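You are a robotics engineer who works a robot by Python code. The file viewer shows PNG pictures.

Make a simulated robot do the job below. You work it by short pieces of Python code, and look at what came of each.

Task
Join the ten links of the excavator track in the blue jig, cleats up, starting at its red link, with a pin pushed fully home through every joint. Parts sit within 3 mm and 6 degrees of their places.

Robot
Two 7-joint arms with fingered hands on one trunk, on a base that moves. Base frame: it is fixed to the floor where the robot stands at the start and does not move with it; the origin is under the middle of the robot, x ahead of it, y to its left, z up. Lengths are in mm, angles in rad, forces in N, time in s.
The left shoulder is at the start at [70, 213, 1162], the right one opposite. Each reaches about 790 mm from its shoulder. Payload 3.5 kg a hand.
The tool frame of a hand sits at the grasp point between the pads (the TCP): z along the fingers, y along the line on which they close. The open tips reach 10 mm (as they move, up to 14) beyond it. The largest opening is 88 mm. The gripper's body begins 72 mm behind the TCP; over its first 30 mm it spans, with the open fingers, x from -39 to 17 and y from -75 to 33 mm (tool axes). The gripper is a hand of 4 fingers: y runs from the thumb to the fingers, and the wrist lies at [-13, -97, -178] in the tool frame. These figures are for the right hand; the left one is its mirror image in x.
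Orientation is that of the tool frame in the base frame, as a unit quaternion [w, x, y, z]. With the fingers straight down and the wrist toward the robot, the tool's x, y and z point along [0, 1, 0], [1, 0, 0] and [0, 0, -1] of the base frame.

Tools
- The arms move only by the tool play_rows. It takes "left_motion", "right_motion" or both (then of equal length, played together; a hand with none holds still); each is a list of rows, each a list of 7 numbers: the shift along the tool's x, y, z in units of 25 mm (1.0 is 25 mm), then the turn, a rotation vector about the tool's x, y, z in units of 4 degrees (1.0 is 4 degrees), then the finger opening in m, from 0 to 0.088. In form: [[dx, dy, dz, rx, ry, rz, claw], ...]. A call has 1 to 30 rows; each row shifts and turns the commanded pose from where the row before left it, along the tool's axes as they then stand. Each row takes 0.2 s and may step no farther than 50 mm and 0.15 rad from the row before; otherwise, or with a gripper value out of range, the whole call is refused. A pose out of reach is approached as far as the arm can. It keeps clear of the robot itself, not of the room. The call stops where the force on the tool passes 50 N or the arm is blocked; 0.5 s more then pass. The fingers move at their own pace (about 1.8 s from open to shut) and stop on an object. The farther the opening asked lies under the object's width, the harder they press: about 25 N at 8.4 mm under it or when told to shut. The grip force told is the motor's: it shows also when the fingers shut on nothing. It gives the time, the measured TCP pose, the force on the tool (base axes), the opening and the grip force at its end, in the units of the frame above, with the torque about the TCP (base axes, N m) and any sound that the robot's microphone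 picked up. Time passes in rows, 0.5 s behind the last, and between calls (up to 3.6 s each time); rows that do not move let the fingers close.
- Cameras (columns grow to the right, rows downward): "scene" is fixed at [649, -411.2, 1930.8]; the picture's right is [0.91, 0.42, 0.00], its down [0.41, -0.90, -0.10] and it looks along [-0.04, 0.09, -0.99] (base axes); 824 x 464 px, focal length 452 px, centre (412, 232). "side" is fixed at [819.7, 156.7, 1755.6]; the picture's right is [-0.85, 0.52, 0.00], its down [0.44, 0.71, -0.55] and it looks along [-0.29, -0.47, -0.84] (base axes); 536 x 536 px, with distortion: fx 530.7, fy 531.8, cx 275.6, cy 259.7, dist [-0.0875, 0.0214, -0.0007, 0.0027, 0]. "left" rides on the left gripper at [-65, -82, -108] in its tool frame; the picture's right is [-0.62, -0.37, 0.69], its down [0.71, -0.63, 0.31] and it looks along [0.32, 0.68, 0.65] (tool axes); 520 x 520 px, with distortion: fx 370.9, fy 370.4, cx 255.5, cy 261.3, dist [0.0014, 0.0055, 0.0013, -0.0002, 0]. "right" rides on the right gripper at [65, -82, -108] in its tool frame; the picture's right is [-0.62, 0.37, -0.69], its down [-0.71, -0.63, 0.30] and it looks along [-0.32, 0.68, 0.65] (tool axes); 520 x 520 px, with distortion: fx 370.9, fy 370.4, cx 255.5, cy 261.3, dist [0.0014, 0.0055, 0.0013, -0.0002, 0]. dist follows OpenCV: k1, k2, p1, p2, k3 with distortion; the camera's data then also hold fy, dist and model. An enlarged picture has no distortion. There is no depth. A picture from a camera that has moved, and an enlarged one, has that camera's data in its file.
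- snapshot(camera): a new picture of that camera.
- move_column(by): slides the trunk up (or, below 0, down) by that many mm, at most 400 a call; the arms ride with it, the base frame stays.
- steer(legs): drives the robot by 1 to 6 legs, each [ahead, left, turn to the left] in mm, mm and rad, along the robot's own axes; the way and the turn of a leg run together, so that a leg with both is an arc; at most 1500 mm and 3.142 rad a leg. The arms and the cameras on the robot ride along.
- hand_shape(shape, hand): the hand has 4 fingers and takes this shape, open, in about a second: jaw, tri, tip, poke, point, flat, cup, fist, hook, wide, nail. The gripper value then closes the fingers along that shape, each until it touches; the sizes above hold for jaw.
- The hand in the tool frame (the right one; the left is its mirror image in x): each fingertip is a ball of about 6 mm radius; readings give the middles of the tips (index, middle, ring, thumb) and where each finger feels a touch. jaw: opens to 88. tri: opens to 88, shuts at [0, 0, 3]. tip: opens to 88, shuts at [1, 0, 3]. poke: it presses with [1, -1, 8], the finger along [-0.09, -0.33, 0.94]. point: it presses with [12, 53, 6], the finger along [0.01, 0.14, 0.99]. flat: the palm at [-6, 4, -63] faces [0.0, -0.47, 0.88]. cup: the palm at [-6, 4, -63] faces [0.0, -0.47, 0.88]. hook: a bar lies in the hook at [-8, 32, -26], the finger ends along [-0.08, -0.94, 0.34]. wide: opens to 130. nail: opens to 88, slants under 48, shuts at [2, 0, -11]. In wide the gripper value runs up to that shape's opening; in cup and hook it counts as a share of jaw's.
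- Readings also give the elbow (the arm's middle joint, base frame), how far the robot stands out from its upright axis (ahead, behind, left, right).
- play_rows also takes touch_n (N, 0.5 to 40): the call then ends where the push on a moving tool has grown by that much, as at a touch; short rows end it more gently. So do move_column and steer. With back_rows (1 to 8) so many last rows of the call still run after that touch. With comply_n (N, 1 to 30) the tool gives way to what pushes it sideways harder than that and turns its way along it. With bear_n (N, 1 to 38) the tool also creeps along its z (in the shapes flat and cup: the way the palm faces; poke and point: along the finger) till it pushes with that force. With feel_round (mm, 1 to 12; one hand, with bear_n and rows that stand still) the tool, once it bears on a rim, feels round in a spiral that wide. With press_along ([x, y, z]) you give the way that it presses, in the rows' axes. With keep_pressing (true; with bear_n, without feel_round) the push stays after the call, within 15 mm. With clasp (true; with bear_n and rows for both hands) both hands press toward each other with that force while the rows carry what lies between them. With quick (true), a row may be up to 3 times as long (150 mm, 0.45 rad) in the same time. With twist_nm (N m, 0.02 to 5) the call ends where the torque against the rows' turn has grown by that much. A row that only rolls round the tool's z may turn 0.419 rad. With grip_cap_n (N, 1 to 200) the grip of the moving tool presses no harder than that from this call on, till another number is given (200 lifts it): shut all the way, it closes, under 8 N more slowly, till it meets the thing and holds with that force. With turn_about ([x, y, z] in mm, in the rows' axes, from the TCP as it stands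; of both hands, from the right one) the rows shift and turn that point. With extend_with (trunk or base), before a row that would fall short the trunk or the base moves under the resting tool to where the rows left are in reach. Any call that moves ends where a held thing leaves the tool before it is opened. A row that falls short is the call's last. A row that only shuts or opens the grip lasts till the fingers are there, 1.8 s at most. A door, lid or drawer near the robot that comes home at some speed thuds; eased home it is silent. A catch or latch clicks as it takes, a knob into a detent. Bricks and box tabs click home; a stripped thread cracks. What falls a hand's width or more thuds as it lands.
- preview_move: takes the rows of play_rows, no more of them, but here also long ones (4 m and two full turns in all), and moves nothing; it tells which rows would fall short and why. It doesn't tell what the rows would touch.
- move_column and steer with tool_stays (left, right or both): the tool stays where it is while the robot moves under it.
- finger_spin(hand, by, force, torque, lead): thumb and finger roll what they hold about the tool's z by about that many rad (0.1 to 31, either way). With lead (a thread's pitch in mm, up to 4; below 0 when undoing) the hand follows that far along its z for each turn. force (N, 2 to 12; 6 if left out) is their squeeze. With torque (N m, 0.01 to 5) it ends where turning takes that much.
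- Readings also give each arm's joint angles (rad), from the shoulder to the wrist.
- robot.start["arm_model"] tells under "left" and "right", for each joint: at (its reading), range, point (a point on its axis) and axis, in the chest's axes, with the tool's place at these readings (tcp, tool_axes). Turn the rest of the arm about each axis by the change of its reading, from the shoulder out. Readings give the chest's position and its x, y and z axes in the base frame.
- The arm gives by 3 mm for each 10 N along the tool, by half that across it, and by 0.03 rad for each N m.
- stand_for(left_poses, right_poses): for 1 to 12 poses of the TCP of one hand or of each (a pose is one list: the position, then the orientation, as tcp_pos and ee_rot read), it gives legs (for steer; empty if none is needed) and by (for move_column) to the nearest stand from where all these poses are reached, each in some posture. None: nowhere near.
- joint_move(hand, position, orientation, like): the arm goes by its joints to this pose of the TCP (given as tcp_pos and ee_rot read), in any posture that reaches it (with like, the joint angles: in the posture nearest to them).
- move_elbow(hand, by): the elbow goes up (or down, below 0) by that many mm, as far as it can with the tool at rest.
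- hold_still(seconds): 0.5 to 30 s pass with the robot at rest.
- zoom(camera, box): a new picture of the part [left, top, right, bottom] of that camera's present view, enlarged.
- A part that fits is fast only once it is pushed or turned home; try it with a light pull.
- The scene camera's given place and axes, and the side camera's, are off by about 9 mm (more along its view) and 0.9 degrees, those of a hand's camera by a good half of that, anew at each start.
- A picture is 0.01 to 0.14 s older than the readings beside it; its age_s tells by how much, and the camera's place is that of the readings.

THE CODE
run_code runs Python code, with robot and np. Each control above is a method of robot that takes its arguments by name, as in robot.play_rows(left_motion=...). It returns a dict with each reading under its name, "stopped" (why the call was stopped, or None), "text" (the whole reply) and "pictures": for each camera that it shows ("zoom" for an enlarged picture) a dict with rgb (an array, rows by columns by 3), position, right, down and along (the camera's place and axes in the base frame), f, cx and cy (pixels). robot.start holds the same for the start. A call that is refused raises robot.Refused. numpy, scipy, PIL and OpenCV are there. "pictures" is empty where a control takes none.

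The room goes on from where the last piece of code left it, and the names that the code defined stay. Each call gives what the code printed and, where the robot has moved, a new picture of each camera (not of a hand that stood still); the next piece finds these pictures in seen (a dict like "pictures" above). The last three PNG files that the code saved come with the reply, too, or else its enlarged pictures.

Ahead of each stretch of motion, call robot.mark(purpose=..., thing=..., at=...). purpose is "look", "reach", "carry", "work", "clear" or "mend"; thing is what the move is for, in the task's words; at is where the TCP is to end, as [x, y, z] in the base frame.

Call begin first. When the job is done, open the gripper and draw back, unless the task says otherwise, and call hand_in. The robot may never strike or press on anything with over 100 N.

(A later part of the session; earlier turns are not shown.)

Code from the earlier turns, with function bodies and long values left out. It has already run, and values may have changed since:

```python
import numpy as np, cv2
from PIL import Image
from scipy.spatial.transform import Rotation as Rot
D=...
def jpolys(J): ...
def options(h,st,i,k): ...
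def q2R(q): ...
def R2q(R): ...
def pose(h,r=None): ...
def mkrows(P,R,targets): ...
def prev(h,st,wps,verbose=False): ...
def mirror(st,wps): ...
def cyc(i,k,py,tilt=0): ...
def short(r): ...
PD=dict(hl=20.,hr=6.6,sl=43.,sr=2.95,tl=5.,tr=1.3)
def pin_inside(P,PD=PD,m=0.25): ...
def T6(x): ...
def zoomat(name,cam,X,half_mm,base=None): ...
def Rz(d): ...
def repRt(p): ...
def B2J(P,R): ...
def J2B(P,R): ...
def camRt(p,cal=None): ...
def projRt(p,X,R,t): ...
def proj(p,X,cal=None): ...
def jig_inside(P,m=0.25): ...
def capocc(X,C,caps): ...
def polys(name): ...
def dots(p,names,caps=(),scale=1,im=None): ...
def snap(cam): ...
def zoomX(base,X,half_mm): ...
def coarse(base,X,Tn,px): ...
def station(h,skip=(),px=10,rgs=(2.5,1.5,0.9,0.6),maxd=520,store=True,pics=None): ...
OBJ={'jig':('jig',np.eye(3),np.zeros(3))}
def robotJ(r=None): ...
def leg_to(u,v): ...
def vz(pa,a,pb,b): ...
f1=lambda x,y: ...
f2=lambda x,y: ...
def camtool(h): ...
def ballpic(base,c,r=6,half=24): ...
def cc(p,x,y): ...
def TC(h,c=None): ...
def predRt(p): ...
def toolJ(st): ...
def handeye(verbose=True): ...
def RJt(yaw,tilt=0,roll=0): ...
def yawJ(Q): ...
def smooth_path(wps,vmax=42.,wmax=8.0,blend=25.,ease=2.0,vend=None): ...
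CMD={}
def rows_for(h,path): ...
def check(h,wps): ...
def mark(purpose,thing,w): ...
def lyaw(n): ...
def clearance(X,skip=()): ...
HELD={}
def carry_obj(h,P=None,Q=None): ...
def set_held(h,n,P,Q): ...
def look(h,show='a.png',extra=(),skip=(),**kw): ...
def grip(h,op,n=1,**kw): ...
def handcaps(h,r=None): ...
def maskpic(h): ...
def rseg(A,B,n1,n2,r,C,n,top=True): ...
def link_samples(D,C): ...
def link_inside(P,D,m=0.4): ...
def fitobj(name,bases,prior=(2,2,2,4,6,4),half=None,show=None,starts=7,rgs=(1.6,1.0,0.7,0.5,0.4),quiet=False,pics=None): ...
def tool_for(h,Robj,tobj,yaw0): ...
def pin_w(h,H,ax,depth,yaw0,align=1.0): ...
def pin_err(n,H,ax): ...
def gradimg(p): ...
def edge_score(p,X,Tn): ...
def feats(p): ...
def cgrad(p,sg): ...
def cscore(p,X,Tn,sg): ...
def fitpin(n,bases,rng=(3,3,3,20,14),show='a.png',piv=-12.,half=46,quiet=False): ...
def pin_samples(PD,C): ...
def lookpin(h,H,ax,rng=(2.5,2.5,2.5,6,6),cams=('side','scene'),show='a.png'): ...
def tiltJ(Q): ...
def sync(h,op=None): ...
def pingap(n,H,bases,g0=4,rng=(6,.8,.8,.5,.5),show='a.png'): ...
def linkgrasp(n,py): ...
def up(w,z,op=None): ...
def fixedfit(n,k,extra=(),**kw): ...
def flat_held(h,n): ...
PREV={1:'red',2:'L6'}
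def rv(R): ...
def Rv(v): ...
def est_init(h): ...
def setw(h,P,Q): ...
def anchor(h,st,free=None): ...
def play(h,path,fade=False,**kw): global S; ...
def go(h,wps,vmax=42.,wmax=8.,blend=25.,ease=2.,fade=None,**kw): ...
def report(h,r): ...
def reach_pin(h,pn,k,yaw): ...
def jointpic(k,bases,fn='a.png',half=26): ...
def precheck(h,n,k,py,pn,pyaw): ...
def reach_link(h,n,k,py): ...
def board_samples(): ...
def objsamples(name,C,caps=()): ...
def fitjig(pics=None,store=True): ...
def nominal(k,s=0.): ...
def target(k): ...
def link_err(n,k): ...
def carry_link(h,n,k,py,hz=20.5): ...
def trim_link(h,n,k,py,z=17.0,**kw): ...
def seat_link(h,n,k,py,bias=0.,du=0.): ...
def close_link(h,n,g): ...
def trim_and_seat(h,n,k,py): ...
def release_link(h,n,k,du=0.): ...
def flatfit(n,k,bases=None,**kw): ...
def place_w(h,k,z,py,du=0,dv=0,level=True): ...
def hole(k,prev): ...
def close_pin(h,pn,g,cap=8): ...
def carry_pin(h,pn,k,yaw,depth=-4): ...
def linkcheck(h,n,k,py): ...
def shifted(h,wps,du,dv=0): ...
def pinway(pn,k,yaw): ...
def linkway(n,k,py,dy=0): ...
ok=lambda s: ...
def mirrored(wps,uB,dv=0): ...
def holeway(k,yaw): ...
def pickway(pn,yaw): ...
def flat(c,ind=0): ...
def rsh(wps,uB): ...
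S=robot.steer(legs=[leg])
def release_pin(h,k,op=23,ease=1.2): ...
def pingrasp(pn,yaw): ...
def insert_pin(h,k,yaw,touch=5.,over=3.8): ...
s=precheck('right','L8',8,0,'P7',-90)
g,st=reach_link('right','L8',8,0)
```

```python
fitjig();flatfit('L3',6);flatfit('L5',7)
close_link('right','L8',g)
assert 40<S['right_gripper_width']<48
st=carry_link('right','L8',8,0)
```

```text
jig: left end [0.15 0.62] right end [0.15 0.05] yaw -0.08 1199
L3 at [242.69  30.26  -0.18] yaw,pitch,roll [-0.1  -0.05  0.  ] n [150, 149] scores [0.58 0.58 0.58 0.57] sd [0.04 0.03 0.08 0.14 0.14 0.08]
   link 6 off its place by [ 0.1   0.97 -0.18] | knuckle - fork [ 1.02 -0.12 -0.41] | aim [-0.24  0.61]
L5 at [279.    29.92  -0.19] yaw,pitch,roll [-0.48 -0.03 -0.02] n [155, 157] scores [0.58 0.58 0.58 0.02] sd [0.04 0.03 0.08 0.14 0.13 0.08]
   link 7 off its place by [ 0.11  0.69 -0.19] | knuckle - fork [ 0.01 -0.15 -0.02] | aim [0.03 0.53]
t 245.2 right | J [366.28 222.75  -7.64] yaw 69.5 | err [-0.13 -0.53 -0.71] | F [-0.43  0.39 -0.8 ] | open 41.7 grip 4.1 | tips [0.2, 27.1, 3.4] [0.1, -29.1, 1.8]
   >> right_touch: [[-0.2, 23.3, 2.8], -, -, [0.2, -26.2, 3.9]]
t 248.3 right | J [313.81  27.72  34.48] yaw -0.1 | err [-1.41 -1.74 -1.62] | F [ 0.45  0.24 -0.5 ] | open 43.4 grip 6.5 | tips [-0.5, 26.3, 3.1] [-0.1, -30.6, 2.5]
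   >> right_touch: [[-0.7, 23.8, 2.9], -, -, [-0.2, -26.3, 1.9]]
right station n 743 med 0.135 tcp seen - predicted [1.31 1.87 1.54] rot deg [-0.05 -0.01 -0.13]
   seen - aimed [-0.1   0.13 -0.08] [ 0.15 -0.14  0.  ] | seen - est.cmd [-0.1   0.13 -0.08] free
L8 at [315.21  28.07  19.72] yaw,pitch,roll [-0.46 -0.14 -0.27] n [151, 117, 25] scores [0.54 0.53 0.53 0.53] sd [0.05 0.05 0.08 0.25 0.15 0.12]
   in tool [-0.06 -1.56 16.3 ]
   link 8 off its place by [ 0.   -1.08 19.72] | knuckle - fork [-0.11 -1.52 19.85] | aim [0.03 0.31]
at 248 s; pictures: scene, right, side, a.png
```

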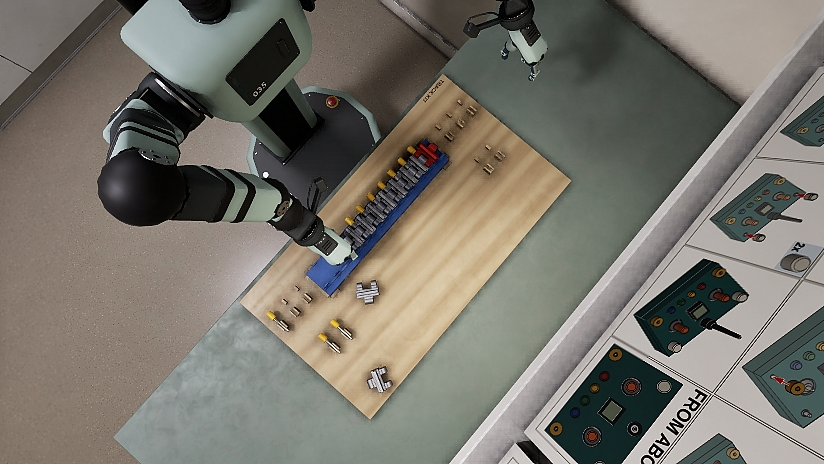

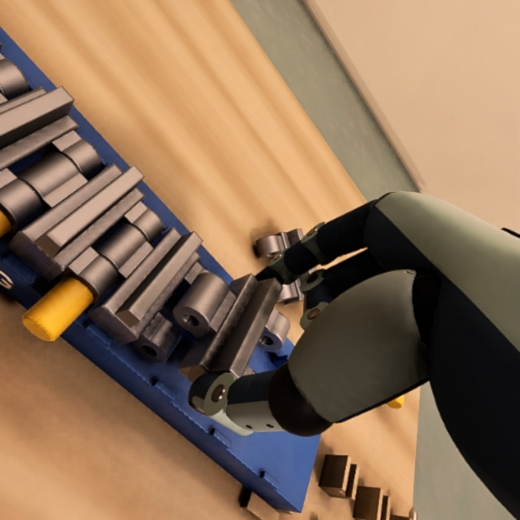

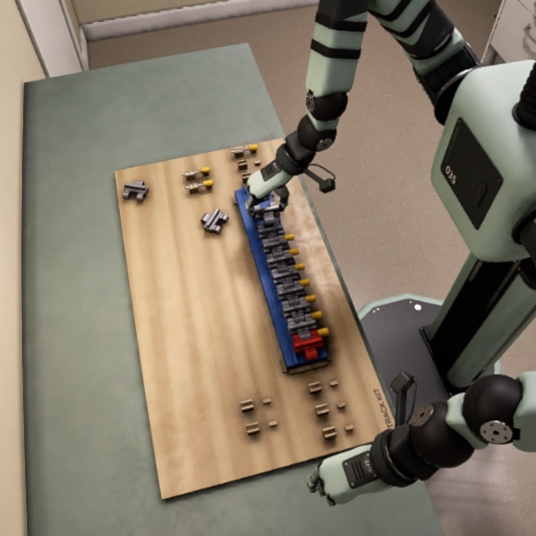

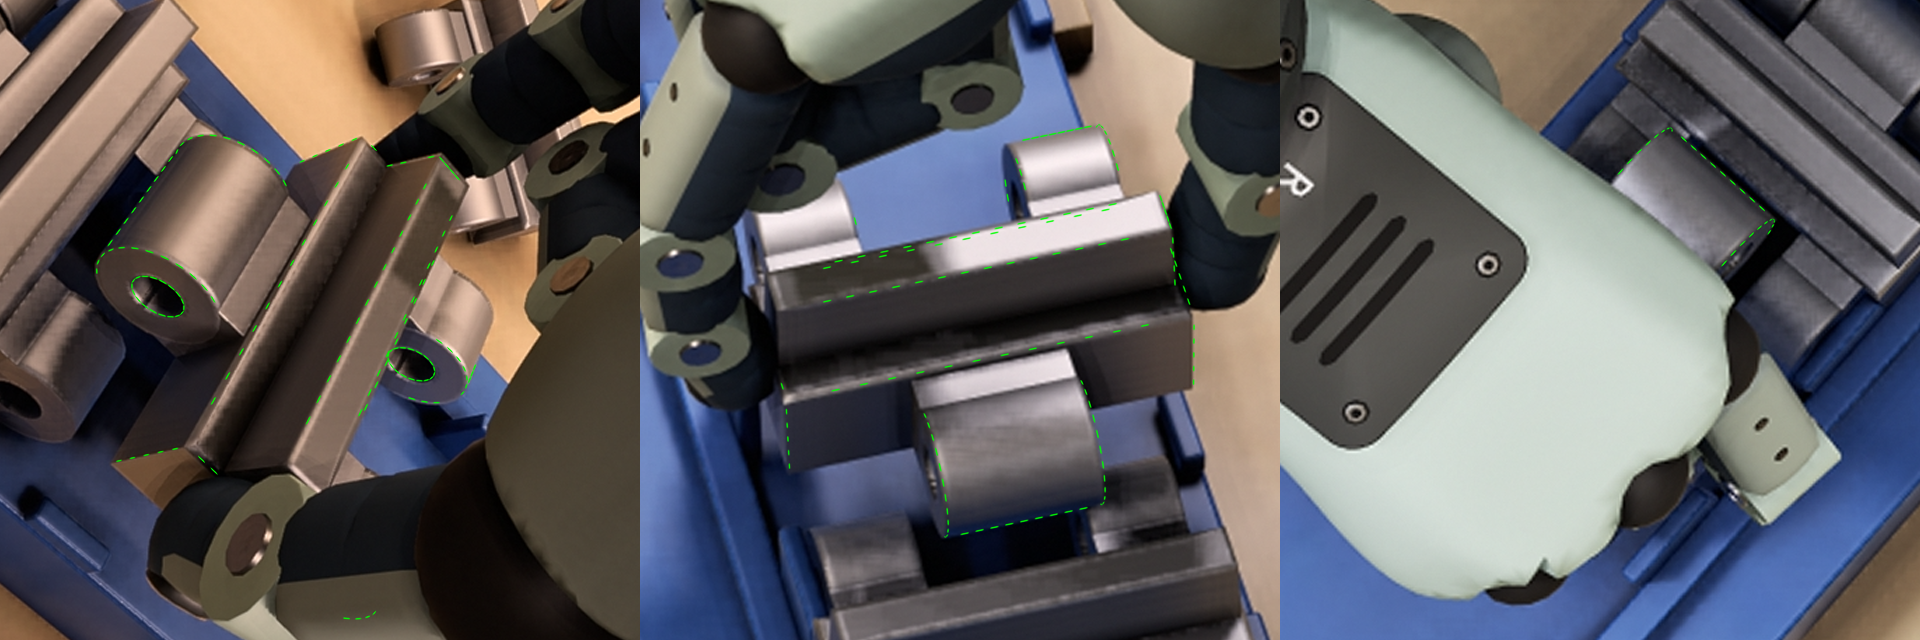

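```python
e=trim_and_seat('right','L8',8,0)
```

```text
t 249.1 right | J [314.91  30.37  33.48] yaw -0.2 | err [-0.25 -0.59  0.18] | F [ 0.67  0.2  -1.3 ] | open 43.4 grip 6.6 | tips [0.5, 26.2, 3.9] [-1.6, -30.4, 2.3]
   >> right_touch: [[-0.6, 24.4, 3.0], -, -, [-0.6, -26.3, 1.4]]
right station n 730 med 0.146 tcp seen - predicted [0.07 0.14 0.02] rot deg [-0.12  0.04  0.05]
   seen - aimed [-0.19 -0.45  0.19] [-0.3   0.17 -0.13] | seen - est.cmd [-0.25 -0.36  0.14] free
L8 at [314.85  28.74  17.31] yaw,pitch,roll [-0.42  0.14 -0.75] n [165, 123, 27] scores [0.61 0.61 0.61 0.61] sd [0.04 0.03 0.06 0.18 0.13 0.08]
   in tool [ 0.07 -1.68 16.19]
   link 8 off its place by [-0.31 -0.33 17.31] | knuckle - fork [-0.42 -0.79 17.53] | aim [0.03 0.31]
t 251.1 right | J [314.4   31.69  20.67] yaw 0.2 | err [-0.89  0.62  5.68] | F [-2.33 -0.6   1.4 ] | open 44.3 grip 8.7 | tips [0.7, 26.9, 3.1] [0.6, -31.5, 2.2]
   >> right_touch: [[0.2, 22.9, 3.0], -, -, [0.1, -27.5, 2.0]]
   >> stopped in row 7 (right hand): the force on the tool changed by as much as was asked; the commanded pose now lies on the row's line, as far along as the tool got
right station n 743 med 0.129 tcp seen - predicted [0.36 0.1  0.3 ] rot deg [-0.14  0.01 -0.14]
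   seen - aimed [0.36 0.1  0.3 ] [ 0.7   0.01 -0.14] | seen - est.cmd [0.36 0.1  0.3 ] 
L8 at [314.61  29.76   4.41] yaw,pitch,roll [-0.49  1.89 -0.29] n [110, 88, 16] scores [0.42 0.41 0.4  0.39] sd [0.07 0.05 0.09 0.24 0.21 0.11]
   in tool [ 0.16 -2.23 16.53]
   link 8 off its place by [-0.3   0.61  4.41] | knuckle - fork [-0.39  0.18  5.19] | aim [0.03 0.31]
at 251 s; pictures: scene, right, side, b.png, a.png
```

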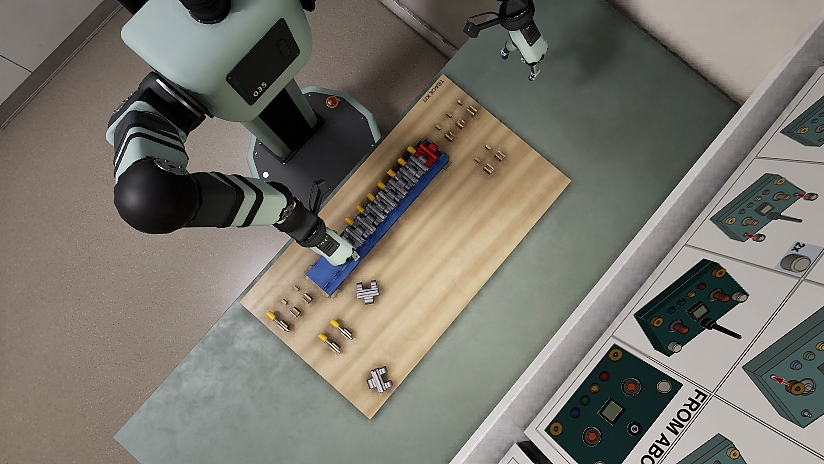

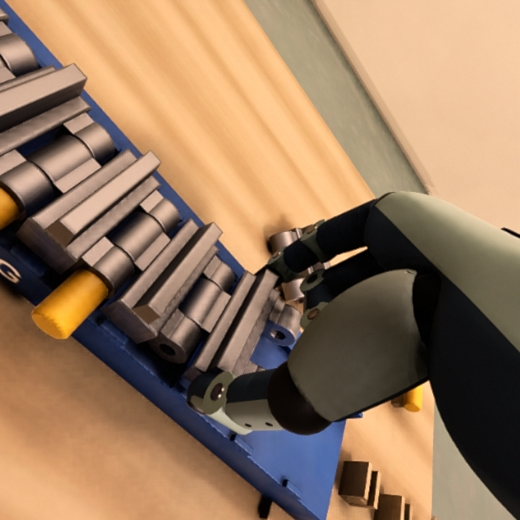

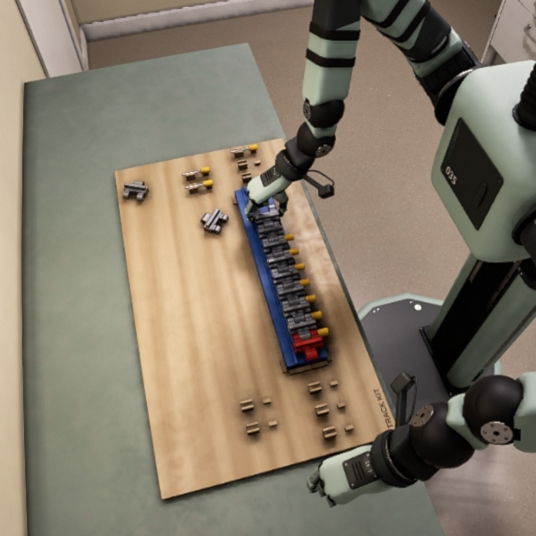

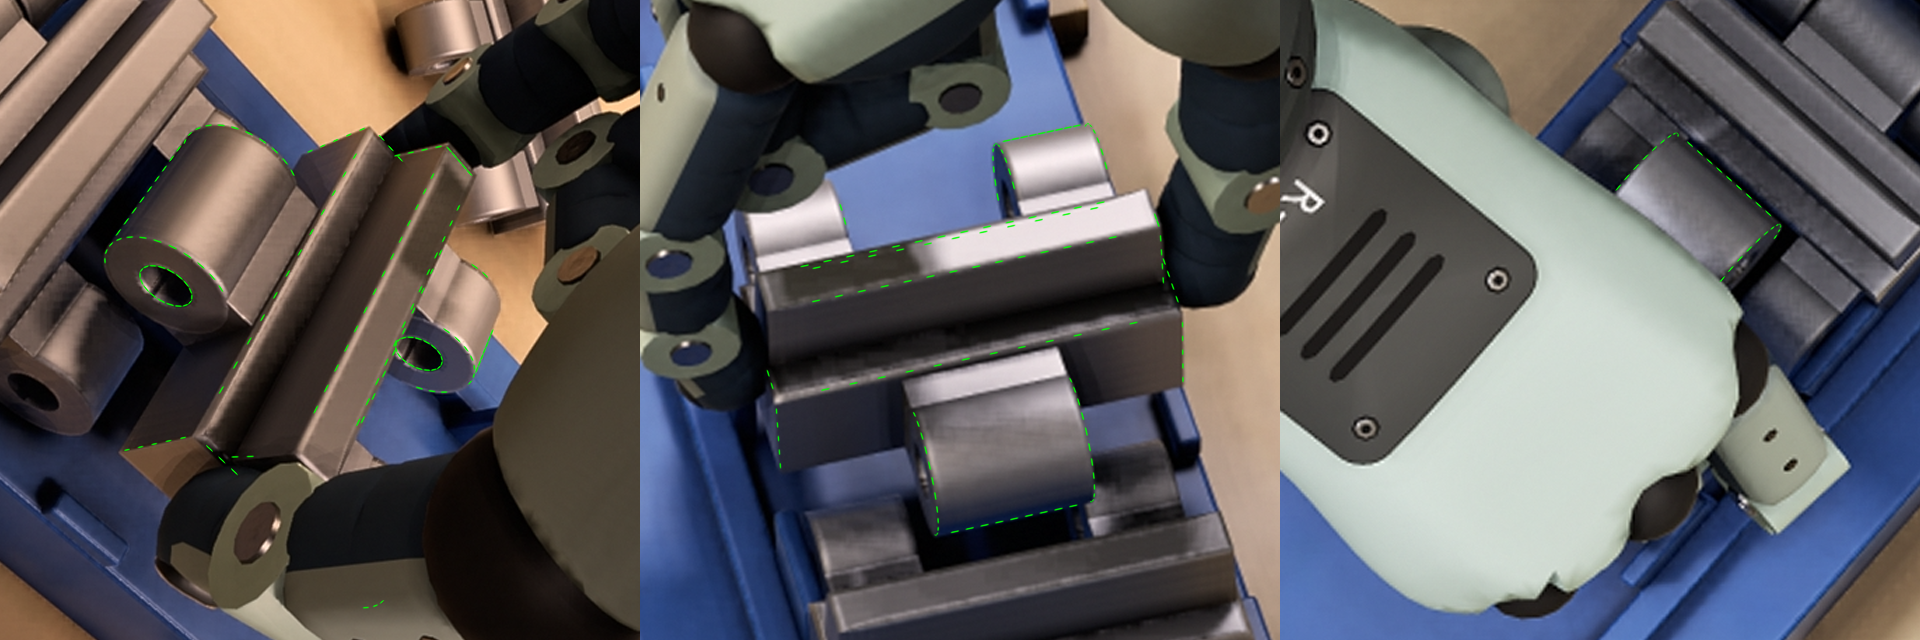

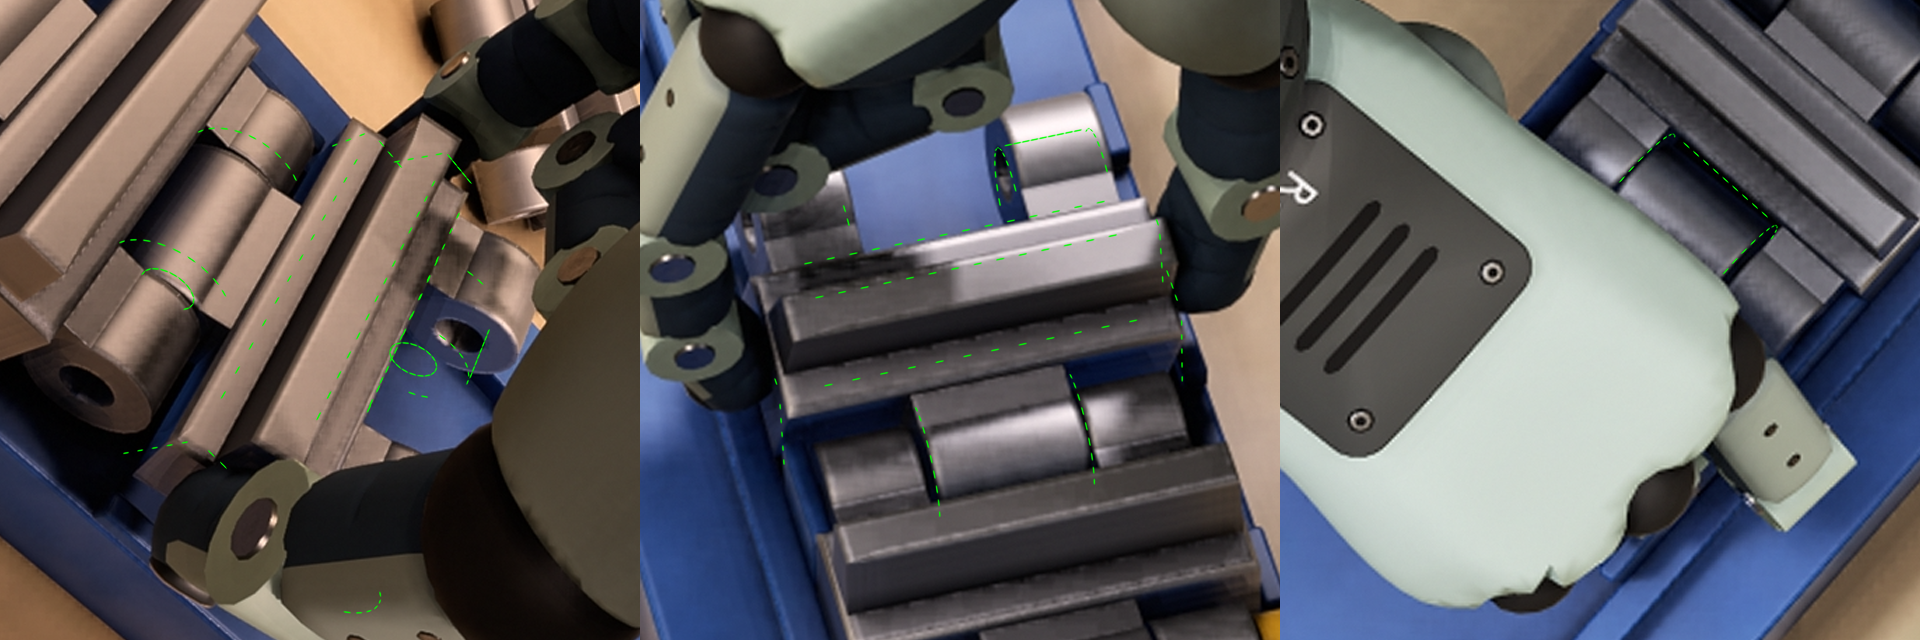

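```python
st=station('right',skip=['L8'],store=False);P,Q=toolJ(st)
ty,R0,t0=OBJ['L8'];pv=P+np.array([0,0,-2.8])
bases=[st['pics'][0],snap('side'),snap('scene')]
res_=[]
for ang in(-12,-18,-24):
    Rp=Rot.from_euler('y',ang,degrees=True).as_matrix()
    OBJ['L8']=(ty,Rp@Rz(-0.4),pv+Rp@(np.array([314.8,29.8,4.4])-pv))
    fitobj('L8',bases,half=45,prior=(1.5,1,1.5,2,6,1.5),show='a%d.png'%-ang);res_.append(OBJ['L8']);link_err('L8',8)
print(D)
```

```text
right station n 742 med 0.123 tcp seen - predicted [0.36 0.09 0.31] rot deg [-0.14  0.01 -0.15]
L8 at [317.72  30.68   7.05] yaw,pitch,roll [  0.73 -19.78   3.24] n [117, 118, 25] scores [0.63 0.48 0.47 0.47] sd [0.03 0.04 0.09 0.24 0.15 0.09]
   link 8 off its place by [-0.34  0.97  6.53] | knuckle - fork [0.63 0.16 0.57] | aim [0.03 0.31]
L8 at [317.73  30.67   7.03] yaw,pitch,roll [  0.74 -19.81   3.16] n [116, 118, 25] scores [0.66 0.53 0.48 0.47] sd [0.03 0.03 0.08 0.22 0.14 0.08]
   link 8 off its place by [-0.34  0.98  6.51] | knuckle - fork [0.63 0.17 0.54] | aim [0.03 0.31]
L8 at [317.74  30.69   7.04] yaw,pitch,roll [  0.75 -19.84   3.18] n [116, 117, 25] scores [0.66 0.66 0.53 0.49] sd [0.03 0.03 0.08 0.24 0.14 0.09]
   link 8 off its place by [-0.33  0.99  6.52] | knuckle - fork [0.64 0.18 0.54] | aim [0.03 0.31]
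{'bs': np.float64(9.212061975868831), 'bw': np.float64(25.02858281266426), 'bh': np.float64(15.962864903733264), 'ct': np.float64(2.8632490689644072), 'cb': np.float64(4.229255878595083), 'cw': np.float64(24.006355552025198), 'chh': np.float64(24.7916925185409), 'p': np.float64(18.149996758616425), 'kr': np.float64(8.023030755659219), 'kz': np.float64(8.524891498080612), 'kc': np.float64(9.637722259012572), 'f0': np.float64(10.528715390557593), 'f1': np.float64(22.14106439666258), 'hr': np.float64(3.349007787482949), 'rb': np.float64(-0.3303621895906853), 'rc': np.float64(-0.4440340685050405), 'rk': np.float64(0.07902745318656378)}
at 251 s; pictures: a12.png, a18.png, a24.png
```

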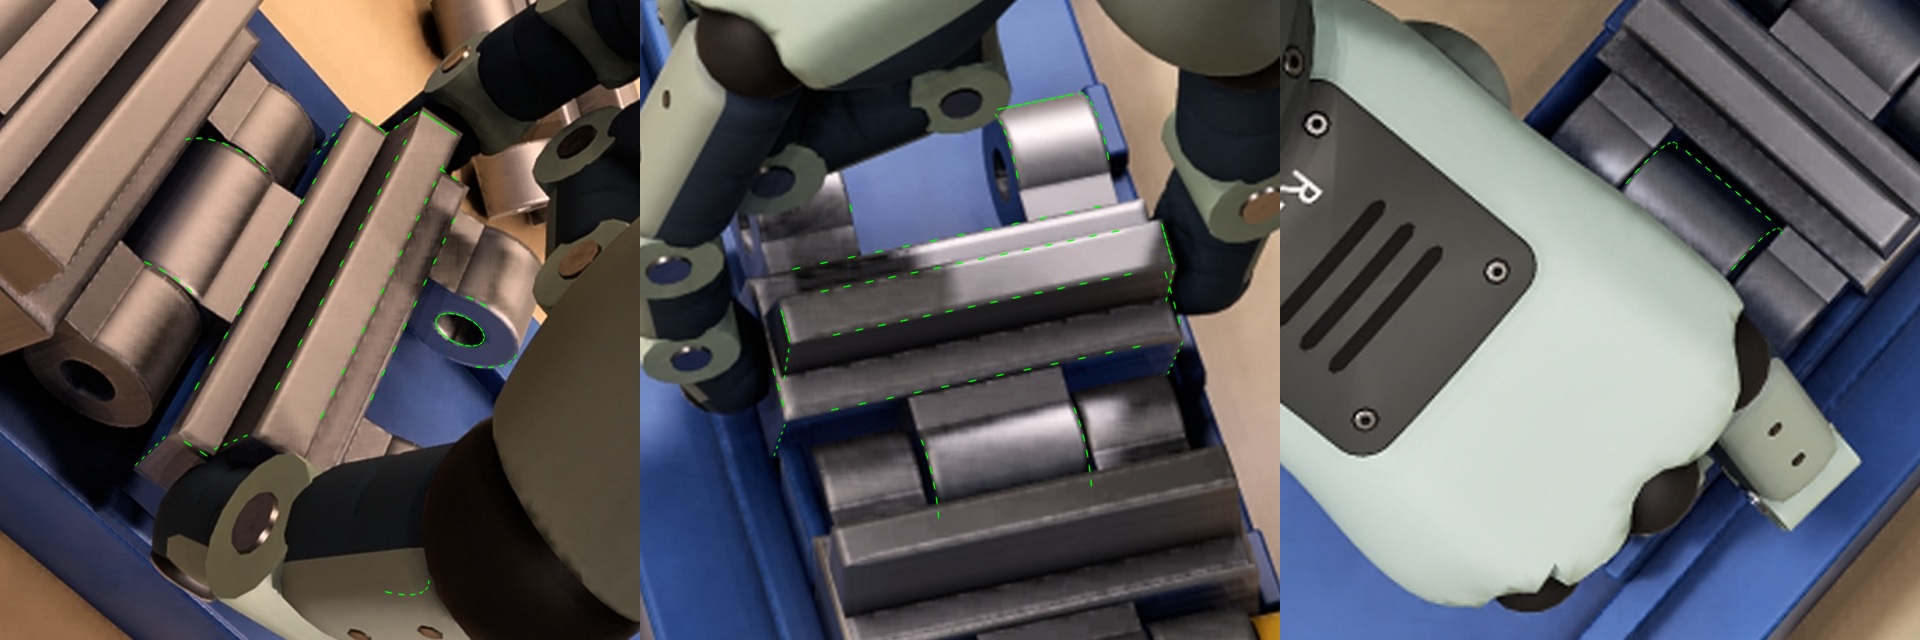

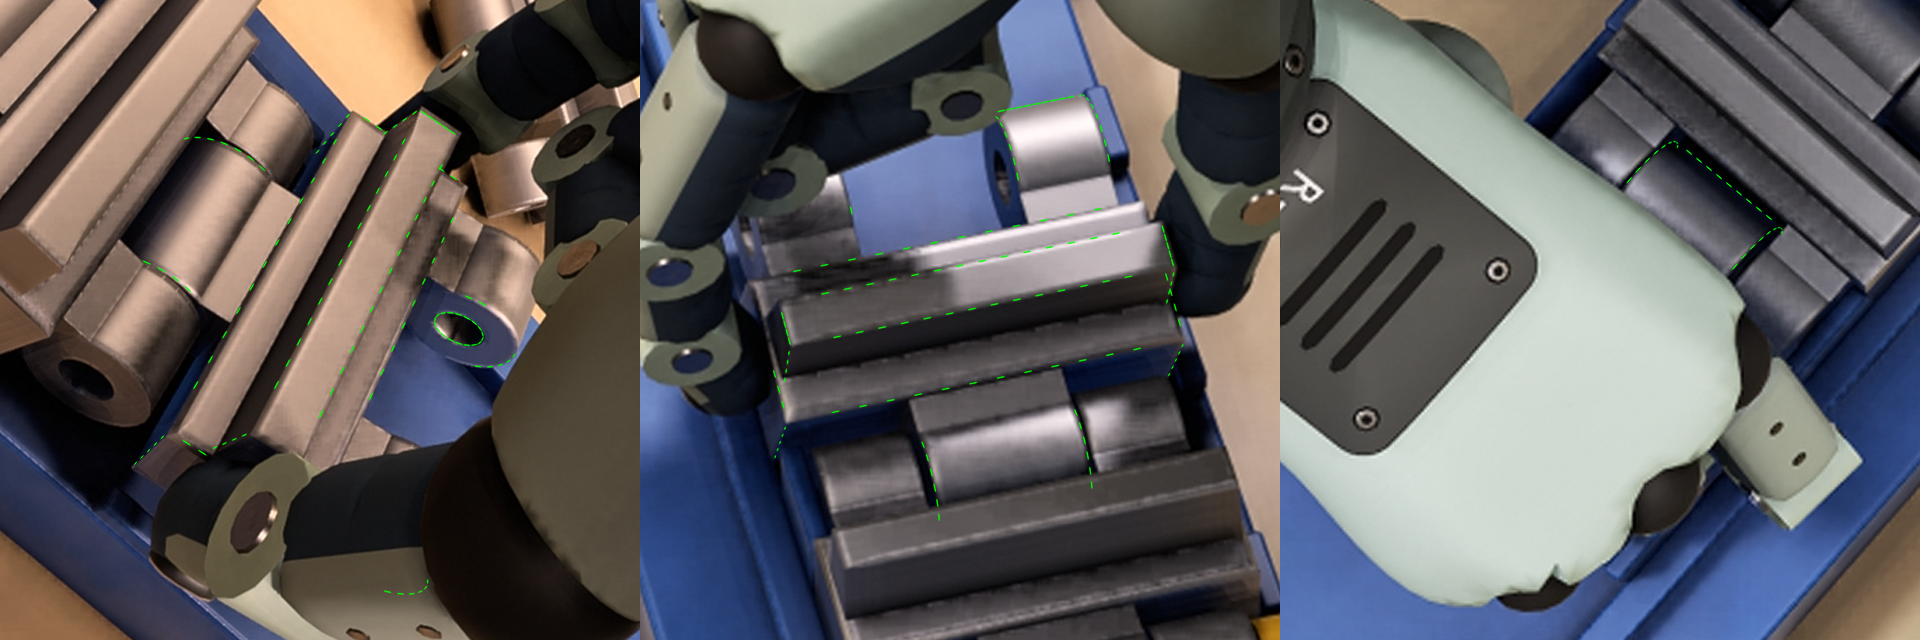

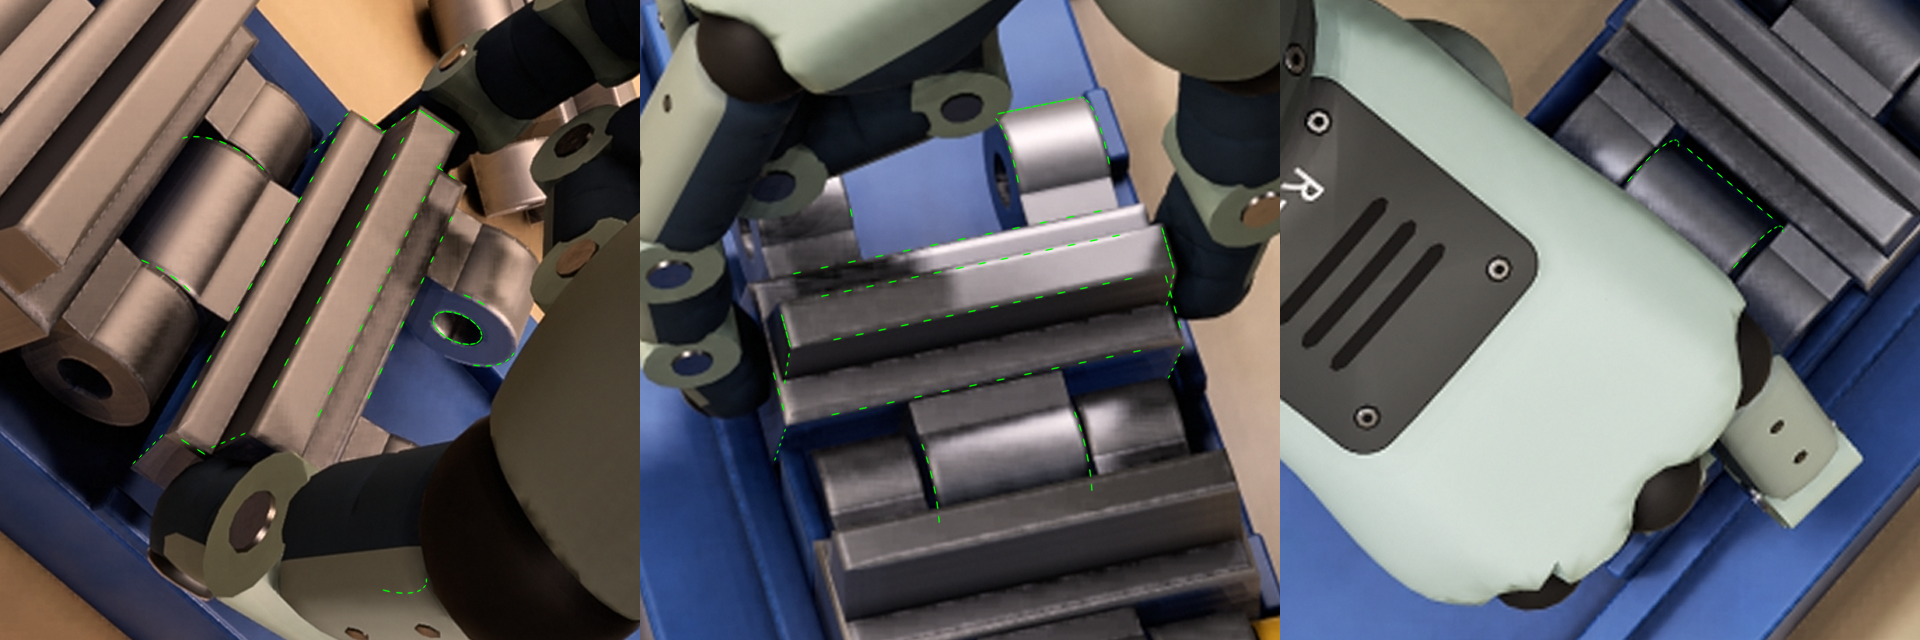

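```python
ims=[]
for b in [snap('right'),snap('side'),snap('scene')]:
    if b['cam']=='right':b=station('right',skip=['L8'],store=False)['pics'][0]
    p_=zoomX(b,np.array([330,52,12.]),22)
    im=cv2.resize(p_['rgb'],None,fx=1.4,fy=1.4,interpolation=cv2.INTER_CUBIC);h_,w_=im.shape[:2];ims.append(im[h_//2-320:h_//2+320,w_//2-320:w_//2+320])
Image.fromarray(np.hstack(ims)).save('a.png')
_,R,t=OBJ['L8']
for nm,x in(('plate back right bottom',[D['bs'],D['bw'],0]),('plate back left bottom',[-D['bs'],D['bw'],0]),('plate front right bottom',[D['bs'],-D['bw'],0]),('plate front left bottom',[-D['bs'],-D['bw'],0]),('back eye centre',[D['p'],D['f1'],D['kz']]),('knuckle',[-D['p'],0,D['kz']])):print(nm,t+R@x)
print('posts',nominal(8,18.15),nominal(8,-18.15),S['right_ft_force'],P)
```

```text
right station n 746 med 0.125 tcp seen - predicted [0.36 0.11 0.29] rot deg [-0.14  0.01 -0.15]
plate back right bottom [325.6   55.78  11.47]
plate back left bottom [308.27  55.55   5.22]
plate front right bottom [327.2    5.82   8.86]
plate front left bottom [309.87   5.59   2.6 ]
back eye centre [331.22  52.5   22.36]
knuckle [297.78  29.95   8.88]
posts [333.34  29.16   0.  ] [297.04  29.21   0.  ] [0.1, 2.4, 1.4] [314.76  31.78  20.97]
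at 251 s; pictures: a.png
```

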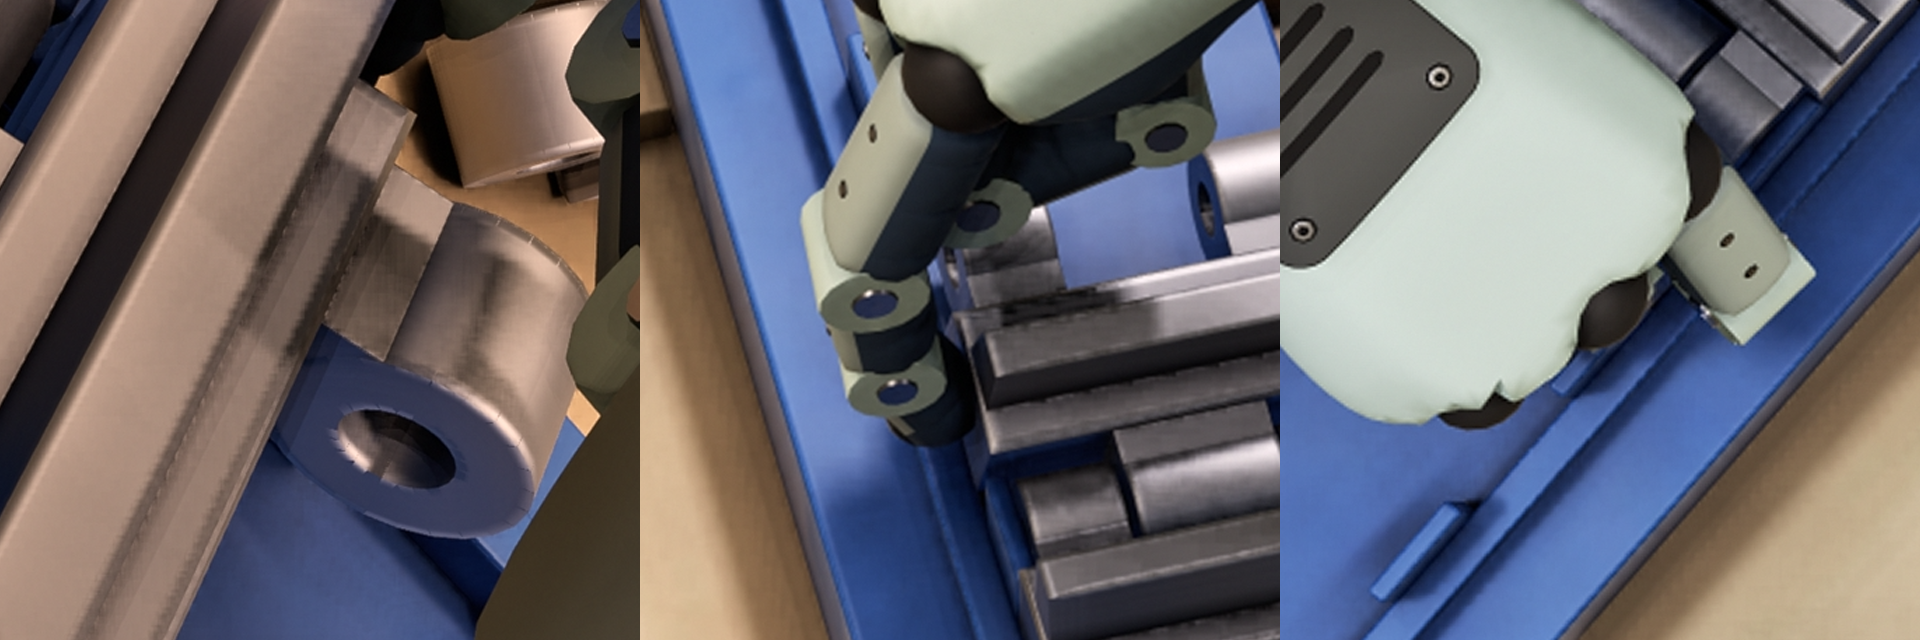

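```python
set_held('right','L8',P,Q)
w=CMD['right']['w'].copy();print(w)
mark('mend','track link 8',[315.3,30.3,14.8])
rows=[[314.6,30.9,21.5,w[3],w[4]*0.5,41],[314.5,30.1,21.3,0,0,41],[314.6,30.0,20.2,0,0,41],[314.8,30.1,18.6,0,0,41],[315.0,30.2,17.0,0,0,41],[315.2,30.3,15.6,0,0,41],[315.3,30.4,14.4,0,0,41]]
r=play('right',rows,touch_n=5)
st=station('right',skip=['L8']);anchor('right',st);P,Q=toolJ(st)
OBJ['L8']=('link',Rz(0),np.array([315.2,29.0,0.]))
fitobj('L8',[st['pics'][0],snap('side'),snap('scene')],half=45,prior=(1.5,1,1.5,2,6,1.5),show='a.png');link_err('L8',8)
```

```text
in tool [-2.97 -1.27 13.92]
[314.76  31.79  20.97   0.01  -0.02  41.  ]
t 252.8 right | J [316.85  29.16  14.51] yaw 0.1 | err [ 1.55 -1.24  0.11] | F [0.04 2.31 2.6 ] | open 43.9 grip 8.4 | tips [0.7, 26.9, 3.1] [0.1, -28.9, 1.7]
   >> right_touch: [[-0.5, 24.4, 3.5], -, -, [-0.6, -26.3, 2.3]]
right station n 733 med 0.178 tcp seen - predicted [-0.37  0.56  1.24] rot deg [-0.25  0.16  0.01]
   seen - aimed [ 1.18 -0.67  1.35] [-0.65  0.18  0.07] | seen - est.cmd [ 1.54 -0.58  1.65] 
L8 at [316.36  28.82   1.23] yaw,pitch,roll [ 1.25 -2.53  1.3 ] n [117, 101, 25] scores [0.55 0.55 0.55 0.54] sd [0.06 0.04 0.08 0.25 0.16 0.1 ]
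   link 8 off its place by [ 0.8  -0.56  1.22] | knuckle - fork [ 0.72 -1.55  0.6 ] | aim [0.03 0.31]
at 253 s; pictures: scene, right, side, a.png
```

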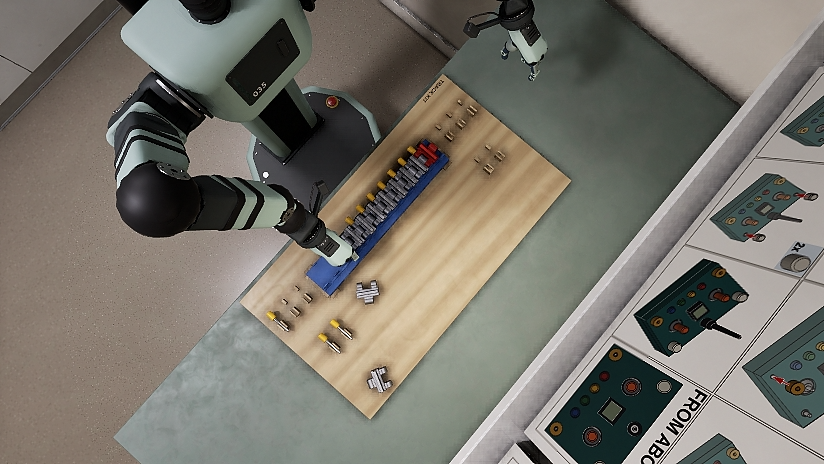

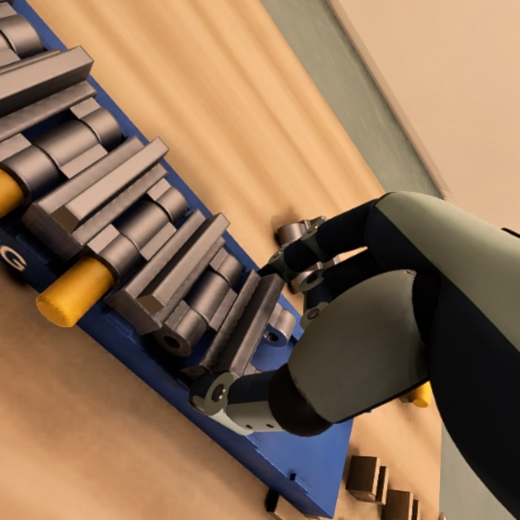

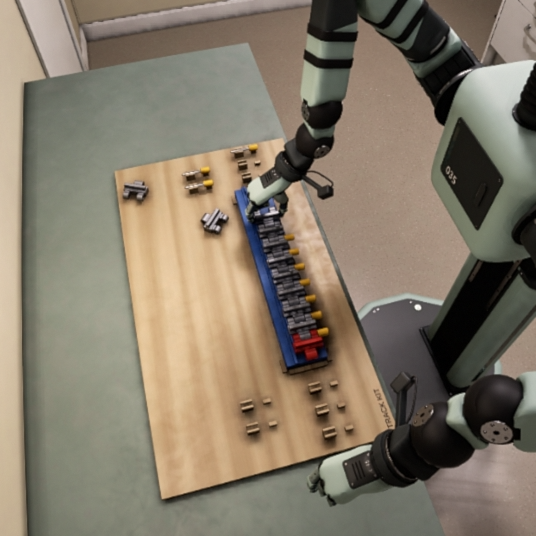

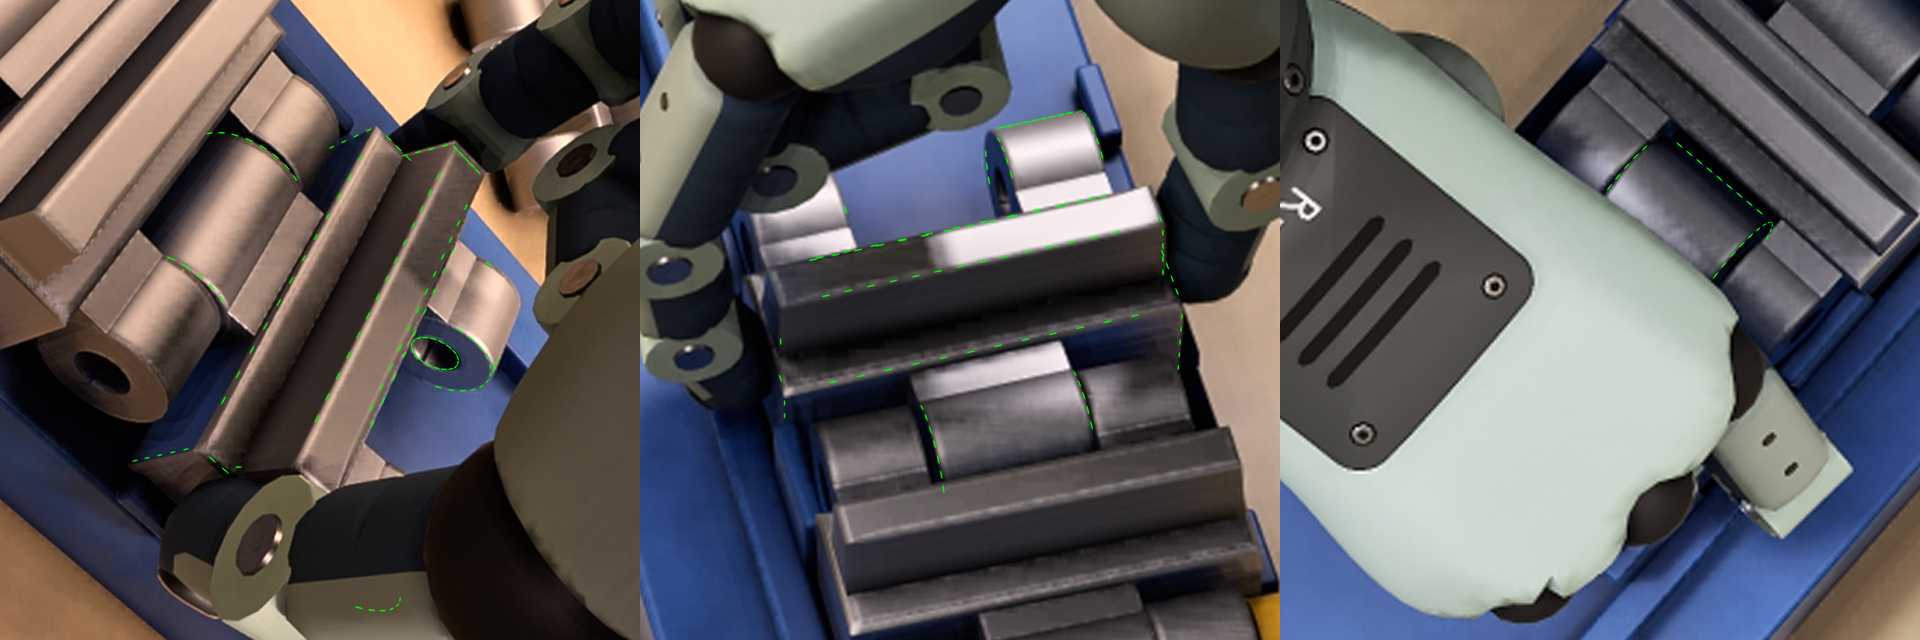

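```python
w=CMD['right']['w'].copy()
r=play('right',[w+[-0.3,0.9,-0.2,0,0,0],w+[-0.5,1.0,-0.7,0,0,0]],touch_n=5)
PREV[9]='L8'
st=release_link('right','L8',8)
OBJ['L8']=('link',Rz(0.5),np.array([315.7,29.0,0.]))
fitobj('L8',[st['pics'][0],snap('side'),snap('scene')],half=45,prior=(1.5,1,1.5,2,6,1.5),show='a.png');flatfit('L5',7);link_err('L8',8)
```

```text
t 253.5 right | J [314.97  30.5   14.11] yaw 0.1 | err [-1.   -0.23 -0.94] | F [ 1.36 -1.05  2.5 ] | open 44.0 grip 9.3 | tips [0.7, 26.9, 3.1] [-1.1, -30.8, 2.0]
   >> right_touch: [[1.2, 24.5, 3.6], -, -, [0.3, -26.8, 1.7]]
t 255.2 right | J [315.98  29.96  13.2 ] yaw 0.1 | err [ 0.   -0.77 -1.85] | F [-0.12  0.07 -0.1 ] | open 58.1 grip 0.0 | tips [0.7, 35.1, 2.4] [0.1, -37.8, 2.0]
right station n 731 med 0.178 tcp seen - predicted [-0.38  1.42  0.78] rot deg [-0.22  0.18  0.12]
   seen - aimed [-0.38  0.65 -1.07] [-0.09 -0.22  0.11] | seen - est.cmd [1.16 0.07 0.58] free
L8 at [315.47  29.3    0.2 ] yaw,pitch,roll [ 1.96  0.08 -0.42] n [123, 117, 27] scores [0.55 0.55 0.55 0.55] sd [0.07 0.04 0.1  0.21 0.2  0.11]
L5 at [278.72  28.95  -0.04] yaw,pitch,roll [-1.21 -0.06  0.03] n [154, 124] scores [0.54 0.54 0.54 0.53] sd [0.04 0.03 0.1  0.16 0.16 0.09]
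   link 7 off its place by [-0.18 -0.29 -0.04] | knuckle - fork [-0.27 -0.89  0.11] | aim [0.03 0.53]
   link 8 off its place by [0.3  0.18 0.2 ] | knuckle - fork [0.49 0.18 0.24] | aim [-0.04 -0.35]
at 255 s; pictures: scene, right, side, a.png
```

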